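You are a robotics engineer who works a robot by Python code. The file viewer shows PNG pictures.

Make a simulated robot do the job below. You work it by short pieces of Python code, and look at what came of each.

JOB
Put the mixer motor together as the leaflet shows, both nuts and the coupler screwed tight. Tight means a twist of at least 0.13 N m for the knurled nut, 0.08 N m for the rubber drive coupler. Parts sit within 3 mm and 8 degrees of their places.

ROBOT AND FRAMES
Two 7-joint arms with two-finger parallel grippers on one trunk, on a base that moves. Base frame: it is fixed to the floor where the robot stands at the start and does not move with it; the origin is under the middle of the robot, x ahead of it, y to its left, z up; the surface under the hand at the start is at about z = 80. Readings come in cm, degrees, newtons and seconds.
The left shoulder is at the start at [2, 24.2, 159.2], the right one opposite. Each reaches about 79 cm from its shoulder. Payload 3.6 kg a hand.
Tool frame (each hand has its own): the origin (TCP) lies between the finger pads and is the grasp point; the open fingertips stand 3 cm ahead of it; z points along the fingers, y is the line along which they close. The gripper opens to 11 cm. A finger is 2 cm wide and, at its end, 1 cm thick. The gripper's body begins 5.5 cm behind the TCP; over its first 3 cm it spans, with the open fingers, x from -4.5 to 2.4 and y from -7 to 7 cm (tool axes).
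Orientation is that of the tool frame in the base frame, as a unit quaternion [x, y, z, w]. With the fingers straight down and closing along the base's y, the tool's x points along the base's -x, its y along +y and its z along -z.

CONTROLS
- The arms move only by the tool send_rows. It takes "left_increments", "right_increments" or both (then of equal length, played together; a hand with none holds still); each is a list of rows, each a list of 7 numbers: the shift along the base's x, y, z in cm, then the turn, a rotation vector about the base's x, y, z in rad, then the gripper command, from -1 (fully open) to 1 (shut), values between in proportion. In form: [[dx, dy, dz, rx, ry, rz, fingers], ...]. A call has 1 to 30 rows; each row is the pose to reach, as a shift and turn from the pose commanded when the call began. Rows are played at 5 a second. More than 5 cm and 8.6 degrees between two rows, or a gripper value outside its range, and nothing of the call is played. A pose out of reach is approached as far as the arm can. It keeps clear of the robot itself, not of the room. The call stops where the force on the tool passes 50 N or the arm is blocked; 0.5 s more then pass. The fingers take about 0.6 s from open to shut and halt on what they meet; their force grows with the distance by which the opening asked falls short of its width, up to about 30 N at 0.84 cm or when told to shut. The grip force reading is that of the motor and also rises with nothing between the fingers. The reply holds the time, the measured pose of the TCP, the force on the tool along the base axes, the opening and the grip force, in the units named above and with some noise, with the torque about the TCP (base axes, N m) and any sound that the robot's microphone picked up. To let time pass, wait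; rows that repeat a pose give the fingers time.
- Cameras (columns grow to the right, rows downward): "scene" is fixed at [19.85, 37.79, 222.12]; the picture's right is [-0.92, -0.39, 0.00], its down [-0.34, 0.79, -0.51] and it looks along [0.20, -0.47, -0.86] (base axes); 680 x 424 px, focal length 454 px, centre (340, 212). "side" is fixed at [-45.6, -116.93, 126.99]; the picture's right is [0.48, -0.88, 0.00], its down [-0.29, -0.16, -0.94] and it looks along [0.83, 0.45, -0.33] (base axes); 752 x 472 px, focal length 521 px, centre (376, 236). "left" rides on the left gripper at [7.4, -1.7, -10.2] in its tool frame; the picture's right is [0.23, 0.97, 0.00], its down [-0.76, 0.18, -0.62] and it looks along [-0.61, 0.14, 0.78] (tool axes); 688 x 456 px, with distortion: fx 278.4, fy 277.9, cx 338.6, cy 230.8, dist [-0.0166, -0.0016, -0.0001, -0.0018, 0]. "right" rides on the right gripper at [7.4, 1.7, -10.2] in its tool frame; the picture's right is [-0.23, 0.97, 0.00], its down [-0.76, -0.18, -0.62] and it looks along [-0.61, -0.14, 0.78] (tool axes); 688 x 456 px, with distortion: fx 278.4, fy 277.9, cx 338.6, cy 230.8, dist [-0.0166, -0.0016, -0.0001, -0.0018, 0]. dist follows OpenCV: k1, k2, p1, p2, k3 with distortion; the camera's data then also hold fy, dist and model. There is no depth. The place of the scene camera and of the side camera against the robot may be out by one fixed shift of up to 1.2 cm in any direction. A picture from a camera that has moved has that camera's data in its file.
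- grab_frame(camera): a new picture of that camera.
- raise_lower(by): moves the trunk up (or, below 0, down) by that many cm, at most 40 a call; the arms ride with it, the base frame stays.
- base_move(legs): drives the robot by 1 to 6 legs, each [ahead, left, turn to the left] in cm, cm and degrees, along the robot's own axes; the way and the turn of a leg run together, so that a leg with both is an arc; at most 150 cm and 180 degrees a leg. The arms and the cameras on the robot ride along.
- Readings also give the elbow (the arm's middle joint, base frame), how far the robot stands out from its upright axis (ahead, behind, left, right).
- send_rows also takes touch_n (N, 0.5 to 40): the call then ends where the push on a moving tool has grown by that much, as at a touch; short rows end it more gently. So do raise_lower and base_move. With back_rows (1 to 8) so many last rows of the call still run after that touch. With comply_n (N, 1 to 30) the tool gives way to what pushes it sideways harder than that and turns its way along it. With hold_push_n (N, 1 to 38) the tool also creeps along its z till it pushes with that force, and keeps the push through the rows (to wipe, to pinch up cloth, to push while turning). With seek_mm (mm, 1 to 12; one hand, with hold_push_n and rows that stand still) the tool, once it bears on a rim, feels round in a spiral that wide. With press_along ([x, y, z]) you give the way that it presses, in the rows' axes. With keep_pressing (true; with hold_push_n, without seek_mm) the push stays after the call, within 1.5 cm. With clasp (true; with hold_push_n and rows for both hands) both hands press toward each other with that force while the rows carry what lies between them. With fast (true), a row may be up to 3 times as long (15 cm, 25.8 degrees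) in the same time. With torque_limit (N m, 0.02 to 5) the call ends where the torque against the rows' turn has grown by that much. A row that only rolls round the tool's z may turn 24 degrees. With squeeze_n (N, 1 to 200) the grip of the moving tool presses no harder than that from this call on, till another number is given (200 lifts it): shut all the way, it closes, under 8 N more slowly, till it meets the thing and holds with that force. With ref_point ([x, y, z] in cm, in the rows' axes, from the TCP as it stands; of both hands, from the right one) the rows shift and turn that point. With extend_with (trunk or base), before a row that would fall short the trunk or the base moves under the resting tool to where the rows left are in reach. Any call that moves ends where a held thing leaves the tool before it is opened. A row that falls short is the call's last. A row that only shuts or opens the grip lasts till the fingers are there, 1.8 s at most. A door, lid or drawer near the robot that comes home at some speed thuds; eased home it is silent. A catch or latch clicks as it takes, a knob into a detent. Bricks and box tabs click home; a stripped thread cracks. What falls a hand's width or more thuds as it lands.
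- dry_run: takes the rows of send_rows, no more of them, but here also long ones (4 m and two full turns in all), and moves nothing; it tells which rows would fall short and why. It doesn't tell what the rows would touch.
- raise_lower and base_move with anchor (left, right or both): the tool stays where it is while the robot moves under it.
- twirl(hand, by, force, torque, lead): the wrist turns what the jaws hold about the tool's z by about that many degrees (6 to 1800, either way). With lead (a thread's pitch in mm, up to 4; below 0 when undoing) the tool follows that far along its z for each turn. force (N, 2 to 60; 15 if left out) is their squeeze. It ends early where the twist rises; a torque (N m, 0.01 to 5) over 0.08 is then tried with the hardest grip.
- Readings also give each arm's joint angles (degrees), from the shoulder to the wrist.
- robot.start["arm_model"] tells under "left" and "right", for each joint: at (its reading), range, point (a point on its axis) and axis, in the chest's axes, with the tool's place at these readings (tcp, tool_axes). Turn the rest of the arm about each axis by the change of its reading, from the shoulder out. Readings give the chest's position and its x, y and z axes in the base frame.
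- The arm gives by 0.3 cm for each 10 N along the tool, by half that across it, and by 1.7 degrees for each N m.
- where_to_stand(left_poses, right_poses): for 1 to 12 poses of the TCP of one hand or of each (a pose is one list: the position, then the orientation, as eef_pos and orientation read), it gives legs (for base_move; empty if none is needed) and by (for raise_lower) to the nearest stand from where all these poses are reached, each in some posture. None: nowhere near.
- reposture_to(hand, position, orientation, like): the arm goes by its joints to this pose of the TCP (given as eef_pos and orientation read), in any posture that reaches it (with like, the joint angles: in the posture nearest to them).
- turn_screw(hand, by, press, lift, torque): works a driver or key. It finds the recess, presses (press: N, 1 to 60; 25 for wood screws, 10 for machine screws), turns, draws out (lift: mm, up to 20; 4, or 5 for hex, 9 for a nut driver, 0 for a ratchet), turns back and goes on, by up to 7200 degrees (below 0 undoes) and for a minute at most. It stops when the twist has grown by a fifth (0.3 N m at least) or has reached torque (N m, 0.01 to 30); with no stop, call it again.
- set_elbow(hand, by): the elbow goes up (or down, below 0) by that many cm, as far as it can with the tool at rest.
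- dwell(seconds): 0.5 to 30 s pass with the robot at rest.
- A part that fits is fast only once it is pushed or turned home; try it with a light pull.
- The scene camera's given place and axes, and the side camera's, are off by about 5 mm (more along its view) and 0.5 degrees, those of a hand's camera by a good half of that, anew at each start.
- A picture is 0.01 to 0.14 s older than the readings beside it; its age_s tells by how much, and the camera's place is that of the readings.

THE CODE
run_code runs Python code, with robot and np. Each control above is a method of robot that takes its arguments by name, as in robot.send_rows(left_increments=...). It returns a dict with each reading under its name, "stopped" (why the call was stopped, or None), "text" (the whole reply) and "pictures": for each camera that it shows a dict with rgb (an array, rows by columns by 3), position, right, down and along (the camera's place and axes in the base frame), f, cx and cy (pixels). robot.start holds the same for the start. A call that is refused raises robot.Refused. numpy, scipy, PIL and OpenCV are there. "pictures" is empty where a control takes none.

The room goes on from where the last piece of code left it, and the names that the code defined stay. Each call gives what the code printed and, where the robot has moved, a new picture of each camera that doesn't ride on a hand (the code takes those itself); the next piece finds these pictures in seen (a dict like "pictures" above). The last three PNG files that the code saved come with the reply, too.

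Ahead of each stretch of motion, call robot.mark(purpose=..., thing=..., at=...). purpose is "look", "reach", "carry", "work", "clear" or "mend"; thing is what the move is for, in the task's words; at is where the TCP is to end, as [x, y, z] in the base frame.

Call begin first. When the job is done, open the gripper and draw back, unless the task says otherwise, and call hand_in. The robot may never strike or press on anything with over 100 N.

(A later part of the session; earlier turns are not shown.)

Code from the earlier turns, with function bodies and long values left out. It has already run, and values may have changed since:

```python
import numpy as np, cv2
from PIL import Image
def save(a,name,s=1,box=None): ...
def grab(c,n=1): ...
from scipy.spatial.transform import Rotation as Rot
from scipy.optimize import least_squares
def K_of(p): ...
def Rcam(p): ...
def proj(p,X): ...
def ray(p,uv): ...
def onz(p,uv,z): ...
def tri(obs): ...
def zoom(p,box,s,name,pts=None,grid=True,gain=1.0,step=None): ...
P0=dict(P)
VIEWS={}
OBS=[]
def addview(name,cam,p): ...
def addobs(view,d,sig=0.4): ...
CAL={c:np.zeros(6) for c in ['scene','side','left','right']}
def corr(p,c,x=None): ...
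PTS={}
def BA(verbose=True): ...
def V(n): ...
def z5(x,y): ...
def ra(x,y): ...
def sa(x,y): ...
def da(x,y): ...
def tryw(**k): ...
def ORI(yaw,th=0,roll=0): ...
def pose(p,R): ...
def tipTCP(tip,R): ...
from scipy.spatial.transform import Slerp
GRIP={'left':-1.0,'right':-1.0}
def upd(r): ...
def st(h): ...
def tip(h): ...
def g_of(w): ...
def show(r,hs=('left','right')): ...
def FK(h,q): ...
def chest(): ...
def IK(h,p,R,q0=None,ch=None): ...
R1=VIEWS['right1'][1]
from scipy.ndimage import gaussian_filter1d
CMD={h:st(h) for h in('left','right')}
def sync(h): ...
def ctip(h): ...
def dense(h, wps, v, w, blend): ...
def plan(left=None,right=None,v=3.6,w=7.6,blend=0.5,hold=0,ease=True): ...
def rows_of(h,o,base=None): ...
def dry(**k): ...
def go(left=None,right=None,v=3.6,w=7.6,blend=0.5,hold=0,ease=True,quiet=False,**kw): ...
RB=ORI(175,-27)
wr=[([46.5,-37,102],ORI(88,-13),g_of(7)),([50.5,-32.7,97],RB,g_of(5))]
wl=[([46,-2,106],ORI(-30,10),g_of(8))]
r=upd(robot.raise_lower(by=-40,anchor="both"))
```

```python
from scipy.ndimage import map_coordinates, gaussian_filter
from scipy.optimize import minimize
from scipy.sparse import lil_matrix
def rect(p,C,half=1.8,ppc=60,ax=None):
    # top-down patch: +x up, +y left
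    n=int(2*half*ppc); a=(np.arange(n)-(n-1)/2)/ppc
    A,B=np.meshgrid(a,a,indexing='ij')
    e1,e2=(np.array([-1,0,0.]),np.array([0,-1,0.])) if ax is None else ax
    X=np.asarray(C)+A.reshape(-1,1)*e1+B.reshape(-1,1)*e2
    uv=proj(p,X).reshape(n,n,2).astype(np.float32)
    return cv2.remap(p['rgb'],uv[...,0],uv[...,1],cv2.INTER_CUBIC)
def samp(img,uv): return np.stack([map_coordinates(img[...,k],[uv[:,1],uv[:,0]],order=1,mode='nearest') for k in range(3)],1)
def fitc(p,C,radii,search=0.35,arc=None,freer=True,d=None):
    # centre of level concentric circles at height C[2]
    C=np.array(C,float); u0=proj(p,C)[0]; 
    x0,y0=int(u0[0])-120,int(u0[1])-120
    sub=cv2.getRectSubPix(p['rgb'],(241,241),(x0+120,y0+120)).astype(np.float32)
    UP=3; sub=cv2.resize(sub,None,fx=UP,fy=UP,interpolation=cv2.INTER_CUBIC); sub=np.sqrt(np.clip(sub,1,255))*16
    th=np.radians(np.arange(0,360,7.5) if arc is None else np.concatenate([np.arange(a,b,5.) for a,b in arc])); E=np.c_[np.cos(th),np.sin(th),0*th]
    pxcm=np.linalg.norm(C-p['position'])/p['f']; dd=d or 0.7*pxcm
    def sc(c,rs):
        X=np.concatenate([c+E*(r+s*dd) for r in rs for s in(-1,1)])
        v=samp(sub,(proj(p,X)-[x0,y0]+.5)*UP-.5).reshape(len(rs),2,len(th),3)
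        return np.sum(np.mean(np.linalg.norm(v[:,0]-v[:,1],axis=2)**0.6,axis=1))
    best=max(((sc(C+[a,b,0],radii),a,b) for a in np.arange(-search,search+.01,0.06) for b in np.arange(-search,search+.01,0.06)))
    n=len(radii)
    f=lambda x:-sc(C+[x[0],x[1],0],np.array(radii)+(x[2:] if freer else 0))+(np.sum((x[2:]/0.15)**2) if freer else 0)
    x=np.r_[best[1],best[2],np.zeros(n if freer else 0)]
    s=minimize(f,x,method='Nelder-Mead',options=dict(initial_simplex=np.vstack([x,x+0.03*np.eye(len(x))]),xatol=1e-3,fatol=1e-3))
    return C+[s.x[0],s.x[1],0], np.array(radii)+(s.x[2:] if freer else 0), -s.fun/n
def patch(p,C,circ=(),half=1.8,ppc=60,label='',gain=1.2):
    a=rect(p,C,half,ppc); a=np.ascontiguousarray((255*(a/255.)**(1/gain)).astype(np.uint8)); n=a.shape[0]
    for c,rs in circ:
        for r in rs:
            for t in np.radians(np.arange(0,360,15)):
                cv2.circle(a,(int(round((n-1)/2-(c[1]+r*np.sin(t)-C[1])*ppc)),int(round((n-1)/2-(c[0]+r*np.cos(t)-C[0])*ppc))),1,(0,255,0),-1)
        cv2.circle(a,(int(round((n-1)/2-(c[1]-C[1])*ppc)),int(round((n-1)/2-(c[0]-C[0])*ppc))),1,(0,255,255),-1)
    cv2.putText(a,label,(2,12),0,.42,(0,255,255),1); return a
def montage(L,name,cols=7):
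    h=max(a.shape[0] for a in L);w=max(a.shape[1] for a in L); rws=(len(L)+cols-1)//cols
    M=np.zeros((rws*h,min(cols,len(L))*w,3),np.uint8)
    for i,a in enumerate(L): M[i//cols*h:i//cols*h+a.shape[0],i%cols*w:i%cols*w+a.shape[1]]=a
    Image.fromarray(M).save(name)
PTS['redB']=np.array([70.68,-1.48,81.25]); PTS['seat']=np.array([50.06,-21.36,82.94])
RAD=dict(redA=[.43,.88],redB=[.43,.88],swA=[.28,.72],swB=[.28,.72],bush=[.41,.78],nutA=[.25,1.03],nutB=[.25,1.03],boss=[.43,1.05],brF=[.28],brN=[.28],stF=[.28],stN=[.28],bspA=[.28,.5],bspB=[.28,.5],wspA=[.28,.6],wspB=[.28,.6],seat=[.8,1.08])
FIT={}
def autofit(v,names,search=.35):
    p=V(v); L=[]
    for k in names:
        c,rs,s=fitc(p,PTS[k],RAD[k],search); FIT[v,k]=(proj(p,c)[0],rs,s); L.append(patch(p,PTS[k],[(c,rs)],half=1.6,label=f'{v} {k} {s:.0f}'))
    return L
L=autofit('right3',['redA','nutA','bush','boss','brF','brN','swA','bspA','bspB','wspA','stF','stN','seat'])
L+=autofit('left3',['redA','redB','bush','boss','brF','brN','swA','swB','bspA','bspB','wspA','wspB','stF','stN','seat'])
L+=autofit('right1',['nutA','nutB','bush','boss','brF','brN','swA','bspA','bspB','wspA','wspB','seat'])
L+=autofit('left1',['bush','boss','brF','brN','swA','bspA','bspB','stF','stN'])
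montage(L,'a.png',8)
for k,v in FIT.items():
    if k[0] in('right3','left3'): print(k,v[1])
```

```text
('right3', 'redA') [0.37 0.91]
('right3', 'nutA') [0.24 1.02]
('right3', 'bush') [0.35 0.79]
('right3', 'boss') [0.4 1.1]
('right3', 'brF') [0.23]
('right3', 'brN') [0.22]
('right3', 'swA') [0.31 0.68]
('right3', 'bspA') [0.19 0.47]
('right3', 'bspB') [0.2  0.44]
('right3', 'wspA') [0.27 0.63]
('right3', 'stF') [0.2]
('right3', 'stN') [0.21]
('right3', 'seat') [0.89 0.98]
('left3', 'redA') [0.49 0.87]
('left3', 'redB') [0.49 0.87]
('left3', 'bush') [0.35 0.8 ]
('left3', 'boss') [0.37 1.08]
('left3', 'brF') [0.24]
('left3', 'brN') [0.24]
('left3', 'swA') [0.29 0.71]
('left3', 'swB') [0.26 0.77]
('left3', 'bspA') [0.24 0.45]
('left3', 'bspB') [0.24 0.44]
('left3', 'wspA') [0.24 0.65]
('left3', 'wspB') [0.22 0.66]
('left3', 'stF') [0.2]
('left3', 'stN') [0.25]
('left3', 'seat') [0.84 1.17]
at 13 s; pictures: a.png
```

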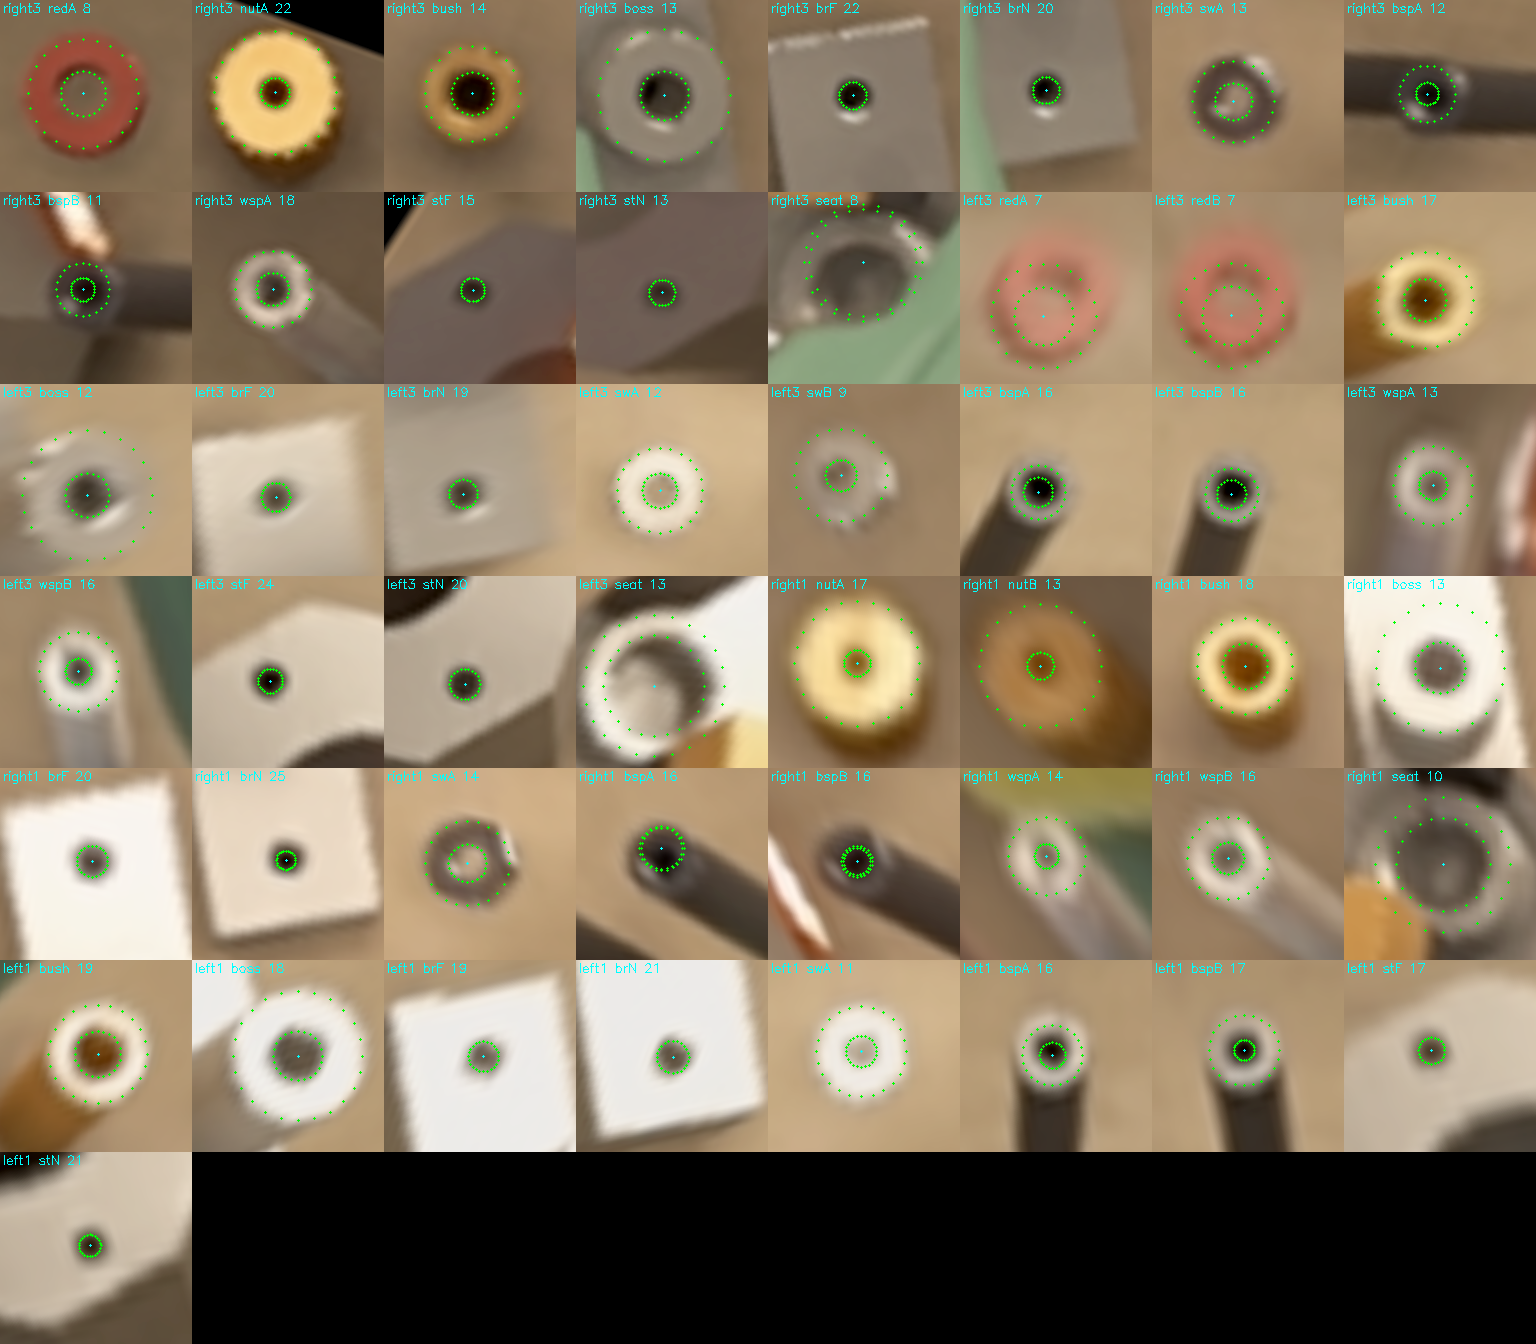

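```python
bad={('right3','seat'),('left3','redA'),('left3','redB'),('right1','bspA'),('right1','seat'),('right3','swA')}
def take(v,names,sig=0.25):
    for k in names:
        if (v,k) in bad: continue
        OBS[:]=[o for o in OBS if not(o[0]==v and o[1]==k)]; OBS.append((v,k,FIT[v,k][0],sig))
autofit('right2',['redA','nutA','bush','boss','brF','brN','bspA','bspB','wspA','stF','stN'])
autofit('left2',['bush','boss','brF','brN','swA','swB','bspA','bspB','wspA','wspB','stF','stN','seat'])
for (v,k) in list(FIT): take(v,[k])
def r1a(x,y): return (430+x/9-.5,60+y/9-.5)
def r1b(x,y): return (530+x/9-.5,170+y/9-.5)
addobs('right1',dict(rodR=r1a(708,973),rodL=r1a(1313,902),rotor=r1b(923,835),seat=r1a(567,597)),0.5)
addobs('scene0',dict(redB=(243.8,281.6),seat=sa(958,620)),0.4)
VOFF={}
def V(n):
    c,p=VIEWS[n]; q=corr(p,c)
    return corr(q,c,VOFF[n]) if n in VOFF else q
def BA(verbose=True):
    cams=list(CAL); from collections import Counter
    cnt=Counter(o[1] for o in OBS); names=[k for k in cnt if cnt[k]>=2]
    X0=[PTS[k] if k in PTS else tri([(V(v),uv) for v,kk,uv,s in OBS if kk==k])[0] for k in names]
    byv={}
    for v,k,uv,s in OBS:
        if k in names: byv.setdefault(v,[]).append((names.index(k),uv,s))
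    hv=[v for v in byv if VIEWS[v][0] in('left','right')]; nv=len(hv)
    byv={v:(np.array([i for i,_,_ in l]),np.array([u for _,u,_ in l]),np.array([s for _,_,s in l])[:,None]) for v,l in byv.items()}
    def f(x):
        C=x[:24].reshape(4,6); O=x[24:24+6*nv].reshape(-1,6); X=x[24+6*nv:].reshape(-1,3); r=[]
        for v,(i,u,s) in byv.items():
            c,p=VIEWS[v]; q=corr(p,c,C[cams.index(c)])
            if v in hv: q=corr(q,c,O[hv.index(v)])
            r.append(((proj(q,X[i])-u)/s).ravel())
        for i,c in enumerate(cams):
            r.append(C[i]/(np.r_[[.9]*3,[.008]*3] if c in('scene','side') else np.r_[[.25]*3,[.005]*3]))
        r.append((O/np.r_[[.05]*3,[.0015]*3]).ravel())
        return np.concatenate(r)
    s=least_squares(f,np.r_[np.concatenate([CAL[c] for c in cams]),np.concatenate([VOFF.get(v,np.zeros(6)) for v in hv]),np.ravel(X0)],loss='soft_l1',f_scale=2,x_scale='jac',max_nfev=25)
    for i,c in enumerate(cams): CAL[c]=s.x[6*i:6*i+6]
    for i,v in enumerate(hv): VOFF[v]=s.x[24+6*i:30+6*i]
    for k,X in zip(names,s.x[24+6*nv:].reshape(-1,3)): PTS[k]=X
    sd=np.sqrt(np.diag(np.linalg.inv(s.jac.T@s.jac)))
    if verbose:
        for i,c in enumerate(cams): print(c,CAL[c][:3],np.degrees(CAL[c][3:]),'sd',sd[6*i:6*i+3],np.degrees(sd[6*i+3:6*i+6]))
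        for j,k in enumerate(names): print(k,PTS[k],sd[24+6*nv+3*j:27+6*nv+3*j],'maxres',max(float(np.round(np.linalg.norm(proj(V(v),PTS[k])[0]-uv),1)) for v,kk,uv,_ in OBS if kk==k))
        print('view off',{v:np.round(VOFF[v][:3],2).tolist() for v in hv[-6:]})
BA()
MT={'left':np.array([7.4,-1.7,-10.2]),'right':np.array([7.4,1.7,-10.2])}
def nomR(h):
    a=-MT[h]+np.array([0,0,0.]); 
    sgn=1 if h=='left' else -1
    return Rcam(dict(right=[sgn*.2275,.9738,0],down=[-.7607,sgn*.178,-.624],along=[-.608,sgn*.142,.7815]))
MR={h:nomR(h) for h in MT}
def toolcam(h,rgb=None):
    p=dict(P0[h]); p['position']=MT[h].copy(); p['right'],p['down'],p['along']=MR[h]
    if rgb is not None: p['rgb']=rgb
    return corr(p,h)
def toolpose(q,h):
    t=toolcam(h); R=Rcam(q).T@Rcam(t); return q['position']-R@t['position'],R
def fingers(w): return np.array([[x,s*w/2,z] for s in(-1,1) for x in(-1,1) for z in(3,2,1,0,-1,-2)]+[[x,s*(w/2+1),3] for s in(-1,1) for x in(-1,1)])
t=toolcam('right',VIEWS['right3'][1]['rgb']); zoom(t,(250,140,450,260),7,'a.png',pts=proj(t,fingers(5.05)))
t=toolcam('left',VIEWS['left3'][1]['rgb']); zoom(t,(200,130,460,270),6,'b.png',pts=proj(t,fingers(8.03)))
```

```text
code15:41: RuntimeWarning: invalid value encountered in sqrt
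  sd=np.sqrt(np.diag(np.linalg.inv(s.jac.T@s.jac)))
scene [-0.09  0.13  0.25] [ 0.5  -0.19 -0.29] sd [0.57 0.59 0.5 ] [0.22 0.21 0.18]
side [ 0.55  0.63 -0.16] [0.06 0.35 0.23] sd [0.41 0.43 0.53] [0.17 0.17 0.18]
left [0.12 0.13 0.61] [-0.06 -0.05  0.16] sd [0.13 0.14 0.16] [0.13 0.13 0.13]
right [ 0.06 -0.17 -0.08] [0.07 0.13 0.06] sd [0.05 0.09 0.16] [0.08 0.09 0.14]
nutA [ 68.64 -29.48  81.93] [0.14 0.07 0.25] maxres 0.3
redA [ 68.2  -23.34  81.05] [0.13 0.09 0.24] maxres 0.3
fan [ 76.4  -17.13  82.07] [0.2  0.16 0.27] maxres 0.1
rotor [66.51 -7.58 96.5 ] [0.16 0.14 0.21] maxres 0.5
wspA [73.97 -6.16 82.9 ] [0.14 0.12 0.21] maxres 0.3
redB [ 35.53  25.83 178.69] [nan nan nan] maxres 0.0
bush [ 51.23 -32.66  82.56] [0.06 0.04 0.21] maxres 0.3
boss [ 48.52 -40.54  83.6 ] [0.06 0.05 0.21] maxres 0.3
brF [ 51.87 -39.96  81.82] [0.07 0.05 0.21] maxres 0.4
brN [ 45.14 -41.1   81.83] [0.06 0.05 0.21] maxres 0.4
rodR [ 49.91 -24.67  94.58] [0.1  0.07 0.21] maxres 0.5
rodRb [ 49.87 -24.63  81.69] [0.11 0.07 0.25] maxres 0.4
bspA [52.3  -8.33 86.08] [0.09 0.09 0.2 ] maxres 0.4
bspB [52.74 -3.34 86.08] [0.1 0.1 0.2] maxres 0.4
swA [ 46.83 -10.16  81.12] [0.08 0.08 0.21] maxres 0.5
nutB [76.87  9.16 81.87] [0.2  0.19 0.24] maxres 0.2
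wspB [69.65  8.14 82.91] [0.16 0.15 0.22] maxres 0.4
swB [67.14 17.54 81.01] [0.19 0.19 0.24] maxres 0.4
stF [56.51  6.96 85.38] [0.13 0.14 0.21] maxres 0.4
stN [50.59  3.6  85.36] [0.11 0.13 0.21] maxres 0.5
rodL [ 50.44 -17.81  94.64] [0.11 0.11 0.22] maxres 0.7
seat [ 50.2  -21.22  82.54] [0.08 0.07 0.21] maxres 0.3
view off {'right3': [-0.03, -0.02, 0.03], 'left3': [-0.01, 0.01, 0.02], 'right1': [-0.0, -0.0, 0.04], 'left1': [0.02, -0.03, -0.02], 'right2': [0.02, 0.02, -0.04], 'left2': [-0.02, 0.04, 0.01]}
at 13 s; pictures: a.png, b.png
```

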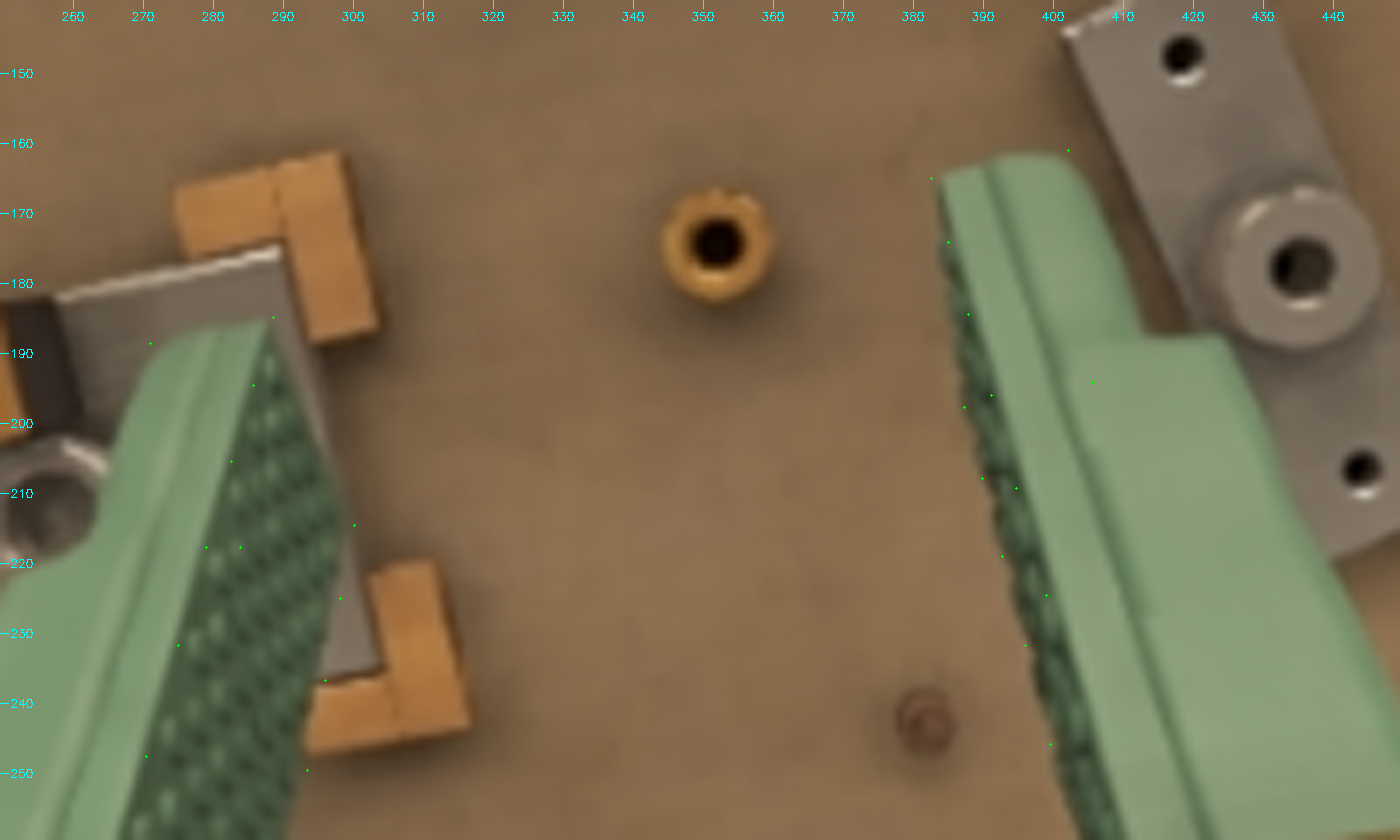

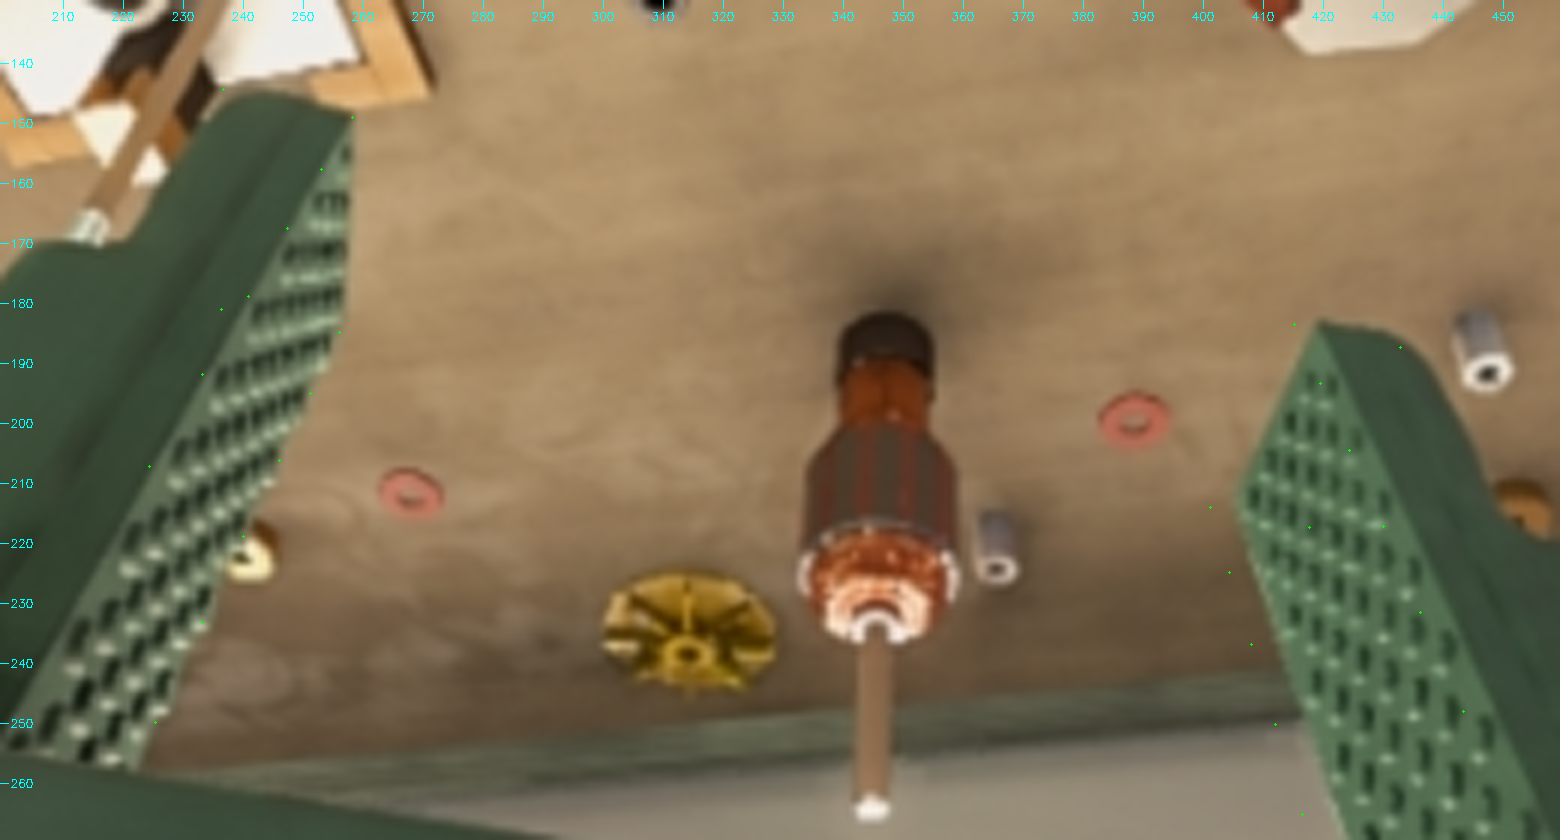

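```python
OBS[:]=[o for i,o in enumerate(OBS) if not(o[1]=='redB')]
addobs('scene0',dict(redB=(243.8,281.6)))
def l3(x,y): return (200+x/6-.5,130+y/6-.5)
addobs('left3',dict(redB=l3(1134,420),redA=l3(411,493),fan=l3(689,654),rotor=l3(871,808),nutA=l3(243,557)),0.3)
PTS['redB']=np.array([70.7,-1.3,81.1])
L=[]
def crop(p,c,h=16,s=12): return zoom(p,(c[0]-h,c[1]-h,c[0]+h,c[1]+h),s,None,gain=1.5)
for v,cs in (('left1',[(226,143),(227,177),(446,190),(431,217),(119,276),(236,293),(475,326),(555,337)]),('right1',[(236,198),(251,222),(444,153),(444,184),(146,336),(217,325),(424,296),(523,281)])):
    for c in cs: L.append(crop(VIEWS[v][1],c))
montage(L,'a.png',4)
```

```text
at 13 s; pictures: a.png
```

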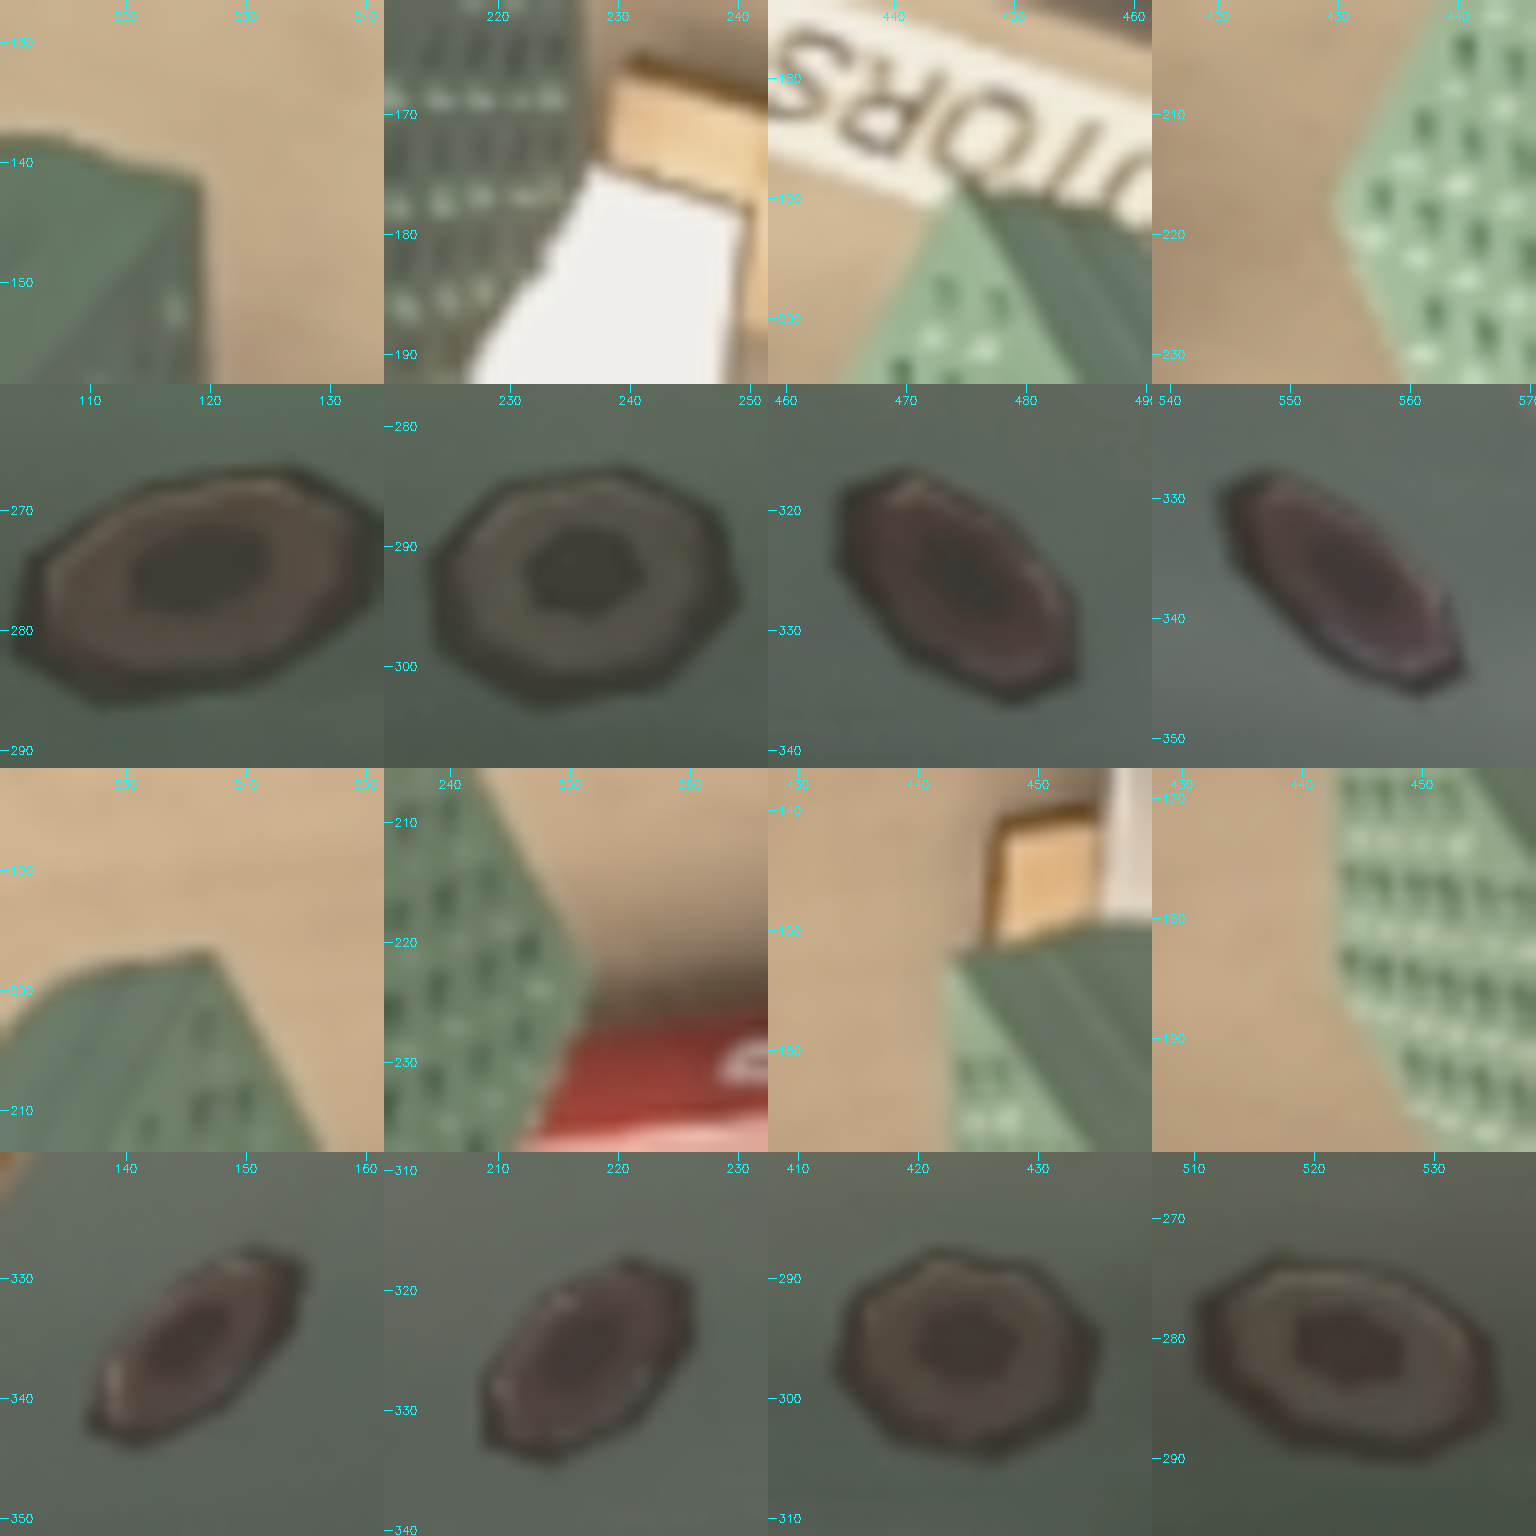

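```python
MT={'left':np.array([7.38,-1.71,-10.24]),'right':np.array([7.38,1.71,-10.24])}
# mount: camera looks at a point on the tool axis, no roll
for h in MT:
    sg=-1 if h=='left' else 1
    al=np.array([-.6075,-sg*.1412,.7817]); al/=np.linalg.norm(al); rt=np.cross([0,0,1.],al); rt/=np.linalg.norm(rt); rt*=np.sign(rt[1])
    MR[h]=np.array([rt,np.cross(al,rt),al]); print(np.round(MR[h],4).tolist())
FC=[('left',10.97,-1,1,(226.5,141.6),.4),('left',10.97,-1,-1,(227.5,176.5),1),('left',10.97,1,1,(445.3,188.7),.5),('left',10.97,1,-1,(429.4,217.8),.6),
('right',11.01,-1,1,(237.6,196.8),.4),('right',11.01,-1,-1,(252.3,222.8),.6),('right',11.01,1,1,(442.3,152.1),.4),('right',11.01,1,-1,(442.7,185.6),1),
('right',5.05,-1,1,(287.9,185.3),.4),('right',5.05,1,1,(383.6,164.8),.4),('left',8.03,-1,1,(258.3,148.2),.4),('left',8.03,1,1,(419.7,182.7),.4),('left',8.03,1,-1,(405.3,212.5),.6)]
SC={'left':[(119.0,275.1),(236.1,292.1),(474.6,325.6),(554.4,336.6)],'right':[(145.7,335.3),(217.3,325.1),(424.2,295.5),(522.9,280.7)]}
GP=np.array([1,0.05,3,2.4,-6.5,4.5,2.5])
def BA(verbose=True):
    global GP
    cams=list(CAL); from collections import Counter
    cnt=Counter(o[1] for o in OBS); names=[k for k in cnt if cnt[k]>=2]
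    X0=[PTS[k] if k in PTS else tri([(V(v),uv) for v,kk,uv,s in OBS if kk==k])[0] for k in names]
    byv={}
    for v,k,uv,s in OBS:
        if k in names: byv.setdefault(v,[]).append((names.index(k),uv,s))
    hv=[v for v in byv if VIEWS[v][0] in('left','right')]; nv=len(hv)
    byv={v:(np.array([i for i,_,_ in l]),np.array([u for _,u,_ in l]),np.array([s for _,_,s in l])[:,None]) for v,l in byv.items()}
    tn={}
    for h in MT:
        p={k:v for k,v in P0[h].items() if k!='rgb'}; p['position']=MT[h]; p['right'],p['down'],p['along']=MR[h]; tn[h]=p
    def f(x):
        g=x[-7:]; x=x[:-7]
        C=x[:24].reshape(4,6); O=x[24:24+6*nv].reshape(-1,6); X=x[24+6*nv:].reshape(-1,3); r=[]
        for v,(i,u,s) in byv.items():
            c,p=VIEWS[v]; q=corr(p,c,C[cams.index(c)])
            if v in hv: q=corr(q,c,O[hv.index(v)])
            r.append(((proj(q,X[i])-u)/s).ravel())
        for i,c in enumerate(cams):
            r.append(C[i]/(np.r_[[.9]*3,[.008]*3] if c in('scene','side') else np.r_[.25,.25,.5,[.005]*3]))
        r.append((O/np.r_[[.05]*3,[.0015]*3]).ravel())
        r.append((g[:3]-[1,.03,3])/[.04,.05,.03])
        for h in MT:
            t=corr(tn[h],h,C[cams.index(h)]); F=[a for a in FC if a[0]==h]
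            r.append(((proj(t,[[a[3]*g[0],a[2]*(a[1]/2+g[1]),g[2]] for a in F])-[a[4] for a in F])/np.array([[a[5]] for a in F])).ravel())
            r.append(((proj(t,[[g[3],y,g[4]] for y in(-g[5],-g[6],g[6],g[5])])-SC[h])/0.6).ravel())
        return np.concatenate(r)
    s=least_squares(f,np.r_[np.concatenate([CAL[c] for c in cams]),np.concatenate([VOFF.get(v,np.zeros(6)) for v in hv]),np.ravel(X0),GP],loss='soft_l1',f_scale=2,x_scale='jac',max_nfev=25)
    GP=s.x[-7:]
    for i,c in enumerate(cams): CAL[c]=s.x[6*i:6*i+6]
    for i,v in enumerate(hv): VOFF[v]=s.x[24+6*i:30+6*i]
    for k,X in zip(names,s.x[24+6*nv:-7].reshape(-1,3)): PTS[k]=X
    sd=np.sqrt(np.abs(np.diag(np.linalg.pinv(s.jac.T@s.jac))))
    if verbose:
        print('GP',GP,'finger res',s.fun[-42:])
        for i,c in enumerate(cams): print(c,CAL[c][:3],np.degrees(CAL[c][3:]),'sd',sd[6*i:6*i+3],np.degrees(sd[6*i+3:6*i+6]))
        for j,k in enumerate(names): print(k,PTS[k],sd[24+6*nv+3*j:27+6*nv+3*j],'maxres',max(float(np.round(np.linalg.norm(proj(V(v),PTS[k])[0]-uv),1)) for v,kk,uv,_ in OBS if kk==k))
BA()
zoom(V('right3'),(195,150,330,270),11,'a.png',gain=1.4)
zoom(V('left3'),(145,70,280,195),11,'b.png',gain=1.1)
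```

```text
[[0.2264, 0.974, -0.0], [-0.7614, 0.177, -0.6237], [-0.6075, 0.1412, 0.7817]]
[[-0.2264, 0.974, -0.0], [-0.7614, -0.177, -0.6237], [-0.6075, -0.1412, 0.7817]]
GP [ 0.96  0.06  3.    2.37 -6.38  4.54  2.49] finger res [ 0.86 -0.3  -0.02  1.01 -0.19 -0.4   0.49 -0.58  0.98  0.1  -1.34  0.27  0.1   0.19 -0.08  0.08 -0.55  0.2  -0.39 -0.03  0.34 -0.48 -1.28 -1.57 -1.08  0.52
  1.64  0.62  0.42 -0.13  0.1  -0.1   0.04  0.2  -0.41 -0.7   0.23 -0.09 -0.02  0.21 -0.43  0.55]
scene [-0.18  0.15  0.78] [ 0.47 -0.24 -0.48] sd [0.53 0.56 0.33] [0.21 0.2  0.12]
side [0.19 0.77 0.05] [-0.03  0.22  0.15] sd [0.33 0.38 0.48] [0.16 0.14 0.16]
left [0.05 0.11 0.72] [0.13 0.08 0.01] sd [0.02 0.03 0.07] [0.08 0.07 0.05]
right [ 0.04 -0.16 -0.14] [ 0.06  0.21 -0.14] sd [0.02 0.03 0.07] [0.07 0.06 0.06]
nutA [ 68.58 -29.57  82.06] [0.07 0.05 0.11] maxres 0.3
redA [ 68.11 -23.48  81.26] [0.07 0.05 0.11] maxres 0.4
fan [ 76.33 -17.31  82.26] [0.14 0.09 0.16] maxres 0.1
rotor [66.5  -7.75 96.61] [0.08 0.05 0.09] maxres 0.5
wspA [73.93 -6.37 83.08] [0.07 0.05 0.1 ] maxres 0.3
bush [ 51.21 -32.69  82.67] [0.04 0.04 0.09] maxres 0.3
boss [ 48.48 -40.55  83.68] [0.04 0.04 0.09] maxres 0.3
brF [ 51.82 -39.98  81.93] [0.05 0.04 0.1 ] maxres 0.4
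brN [ 45.12 -41.1   81.91] [0.04 0.04 0.09] maxres 0.4
rodR [ 49.91 -24.74  94.67] [0.09 0.06 0.13] maxres 0.4
rodRb [ 49.87 -24.69  81.81] [0.1  0.07 0.16] maxres 0.4
bspA [52.34 -8.44 86.21] [0.05 0.04 0.08] maxres 0.4
bspB [52.8  -3.48 86.22] [0.05 0.04 0.09] maxres 0.4
swA [ 46.9  -10.24  81.26] [0.04 0.04 0.09] maxres 0.5
nutB [76.86  8.89 82.07] [0.13 0.12 0.14] maxres 0.2
wspB [69.67  7.89 83.12] [0.09 0.07 0.11] maxres 0.3
swB [67.19 17.23 81.24] [0.12 0.1  0.15] maxres 0.4
stF [56.57  6.76 85.54] [0.06 0.05 0.1 ] maxres 0.6
stN [50.67  3.44 85.52] [0.05 0.04 0.09] maxres 0.4
rodL [ 50.46 -17.89  94.74] [0.09 0.1  0.14] maxres 0.8
seat [ 50.22 -21.28  82.66] [0.05 0.05 0.1 ] maxres 0.4
redB [70.88 -1.54 81.02] [0.23 0.07 0.29] maxres 0.1
at 13 s; pictures: a.png, b.png
```

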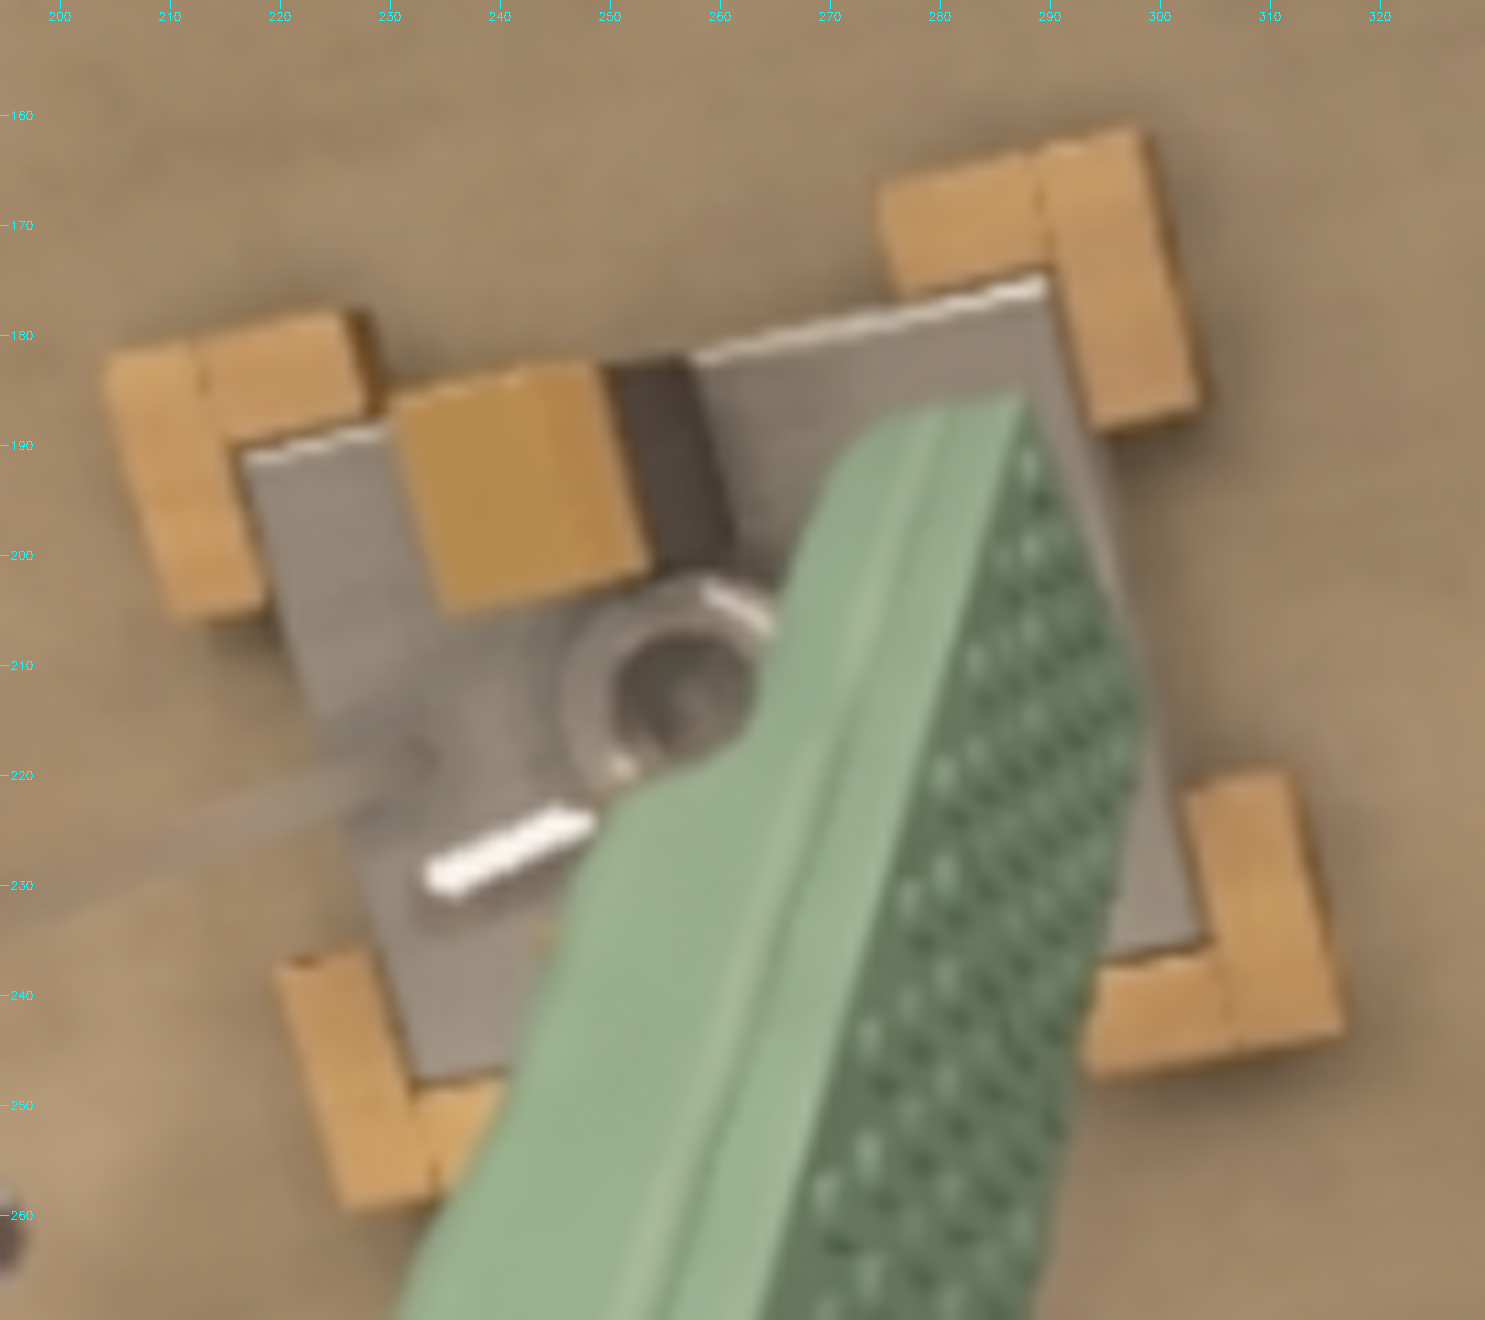

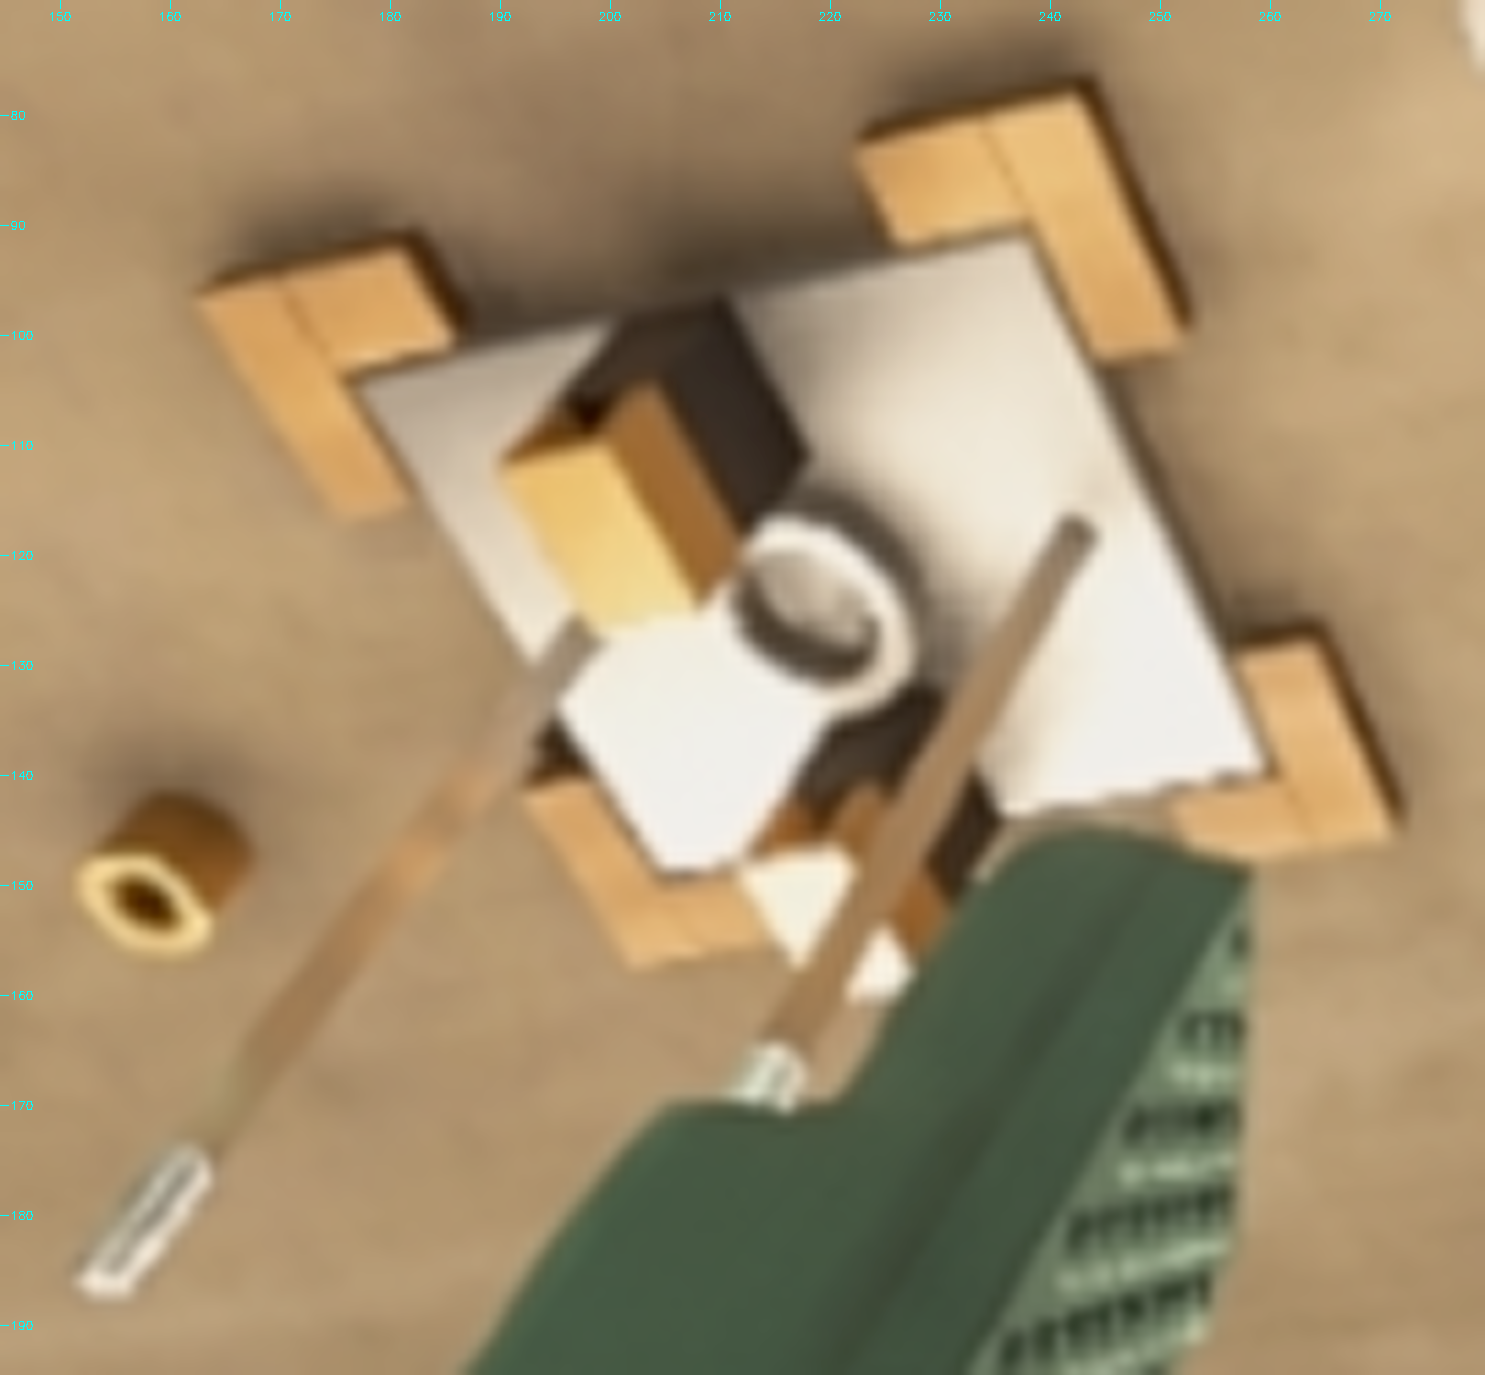

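```python
def zz(box,s): return lambda x,y:(box[0]+x/s-.5,box[1]+y/s-.5)
a=zz((195,150),11)
addobs('right3',dict(pFL=a(241,454),pFR=a(1048,275),pNR=a(1205,940),pNL=a(415,1083),fFL=a(102,354),fFR=a(1141,126),fNR=a(1346,1031),fNL=a(346,1213),rodR=a(437,880)),.4)
a=zz((145,70),11)
addobs('left3',dict(pNR=a(354,386),pNL=a(1024,237),pFL=a(1268,772),pFR=a(665,873),fNR=a(195,298),fNL=a(1080,90),fFL=a(1398,835),fFR=a(630,970),hNR=a(503,466),hNL=a(604,433),hFL=a(697,606),hFR=a(605,635),rodR=a(103,1281)),.4)
a=r1a
addobs('right1',dict(pNR=a(278,393),pNL=a(890,308),pFL=a(781,758),fNR=a(198,304),fNL=a(1005,203),fFL=a(841,817),hNR=a(655,409),hNL=a(766,400),hFL=a(736,556),hFR=a(632,567)),.4)
a=ra
addobs('right0',dict(fNR=a(992,208),fNL=a(1466,150),fFR=a(1006,539),pNR=a(1045,260),pFR=a(1052,494),pNL=a(1405,213),hNR=a(1231,297),hNL=a(1293,291),hFL=a(1293,370),hFR=a(1229,380)),.4)
a=sa
addobs('scene0',dict(fFR=a(918,444),fNR=a(1161,547),fNL=a(1001,829),fFL=a(757,700)),.5)
BA(False)
for k in PTS: print(k,PTS[k])
pl=np.array([PTS[k] for k in('pFL','pFR','pNR','pNL')]); print('centre',pl.mean(0))
ex=(pl[0]+pl[1]-pl[2]-pl[3])/2; ey=(pl[0]+pl[3]-pl[1]-pl[2])/2
print(np.linalg.norm(ex),np.degrees(np.arctan2(ex[1],ex[0])),np.linalg.norm(ey),np.degrees(np.arctan2(ey[1],ey[0]))-90)
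a=zz((195,150),11); print([onz(V('right3'),a(*q),PTS['hNL'][2]) for q in[(385,402),(446,612),(597,585),(535,365)]])
print('holder base',[onz(V('left3'),zz((145,70),11)(*q),pl[:,2].mean()) for q in[(620,318),(722,295),(808,455)]])
```

```text
nutA [ 68.59 -29.58  82.05]
redA [ 68.12 -23.48  81.24]
fan [ 76.34 -17.32  82.24]
rotor [66.51 -7.76 96.59]
wspA [73.95 -6.36 83.06]
bush [ 51.21 -32.69  82.65]
boss [ 48.48 -40.56  83.67]
brF [ 51.83 -39.98  81.91]
brN [ 45.12 -41.11  81.89]
rodR [ 49.91 -24.73  94.69]
rodRb [ 49.87 -24.69  81.8 ]
bspA [52.34 -8.44 86.19]
bspB [52.81 -3.48 86.2 ]
swA [ 46.9  -10.24  81.24]
nutB [76.89  8.9  82.03]
wspB [69.69  7.9  83.08]
swB [67.21 17.26 81.21]
stF [56.58  6.77 85.52]
stN [50.67  3.44 85.5 ]
rodL [ 50.46 -17.9   94.73]
redB [70.89 -1.53 80.99]
seat [ 50.22 -21.28  82.64]
pFL [ 54.   -17.26  81.88]
pFR [ 53.19 -26.08  81.79]
pNR [ 46.36 -25.48  81.85]
pNL [ 47.16 -16.63  81.87]
fFL [ 55.39 -16.1   81.75]
fFR [ 54.3  -27.47  81.88]
fNR [ 44.93 -26.6   81.71]
fNL [ 45.98 -15.2   81.75]
hNR [ 46.61 -21.69  85.51]
hNL [ 46.66 -20.31  85.67]
hFL [ 48.64 -20.47  85.81]
hFR [ 48.64 -21.84  85.64]
centre [ 50.18 -21.36  81.85]
6.864933975048043 -5.162507577555785 8.864140203457609 -5.180098756212672
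[array([ 53.65, -20.92,  85.67]), array([ 51.7 , -20.77,  85.67]), array([ 51.53, -22.24,  85.67]), array([ 53.54, -22.4 ,  85.67])]
holder base [array([ 46.62, -21.77,  81.85]), array([ 46.74, -20.43,  81.85]), array([ 48.67, -20.6 ,  81.85])]
at 13 s; pictures: none, as the robot has not moved
```

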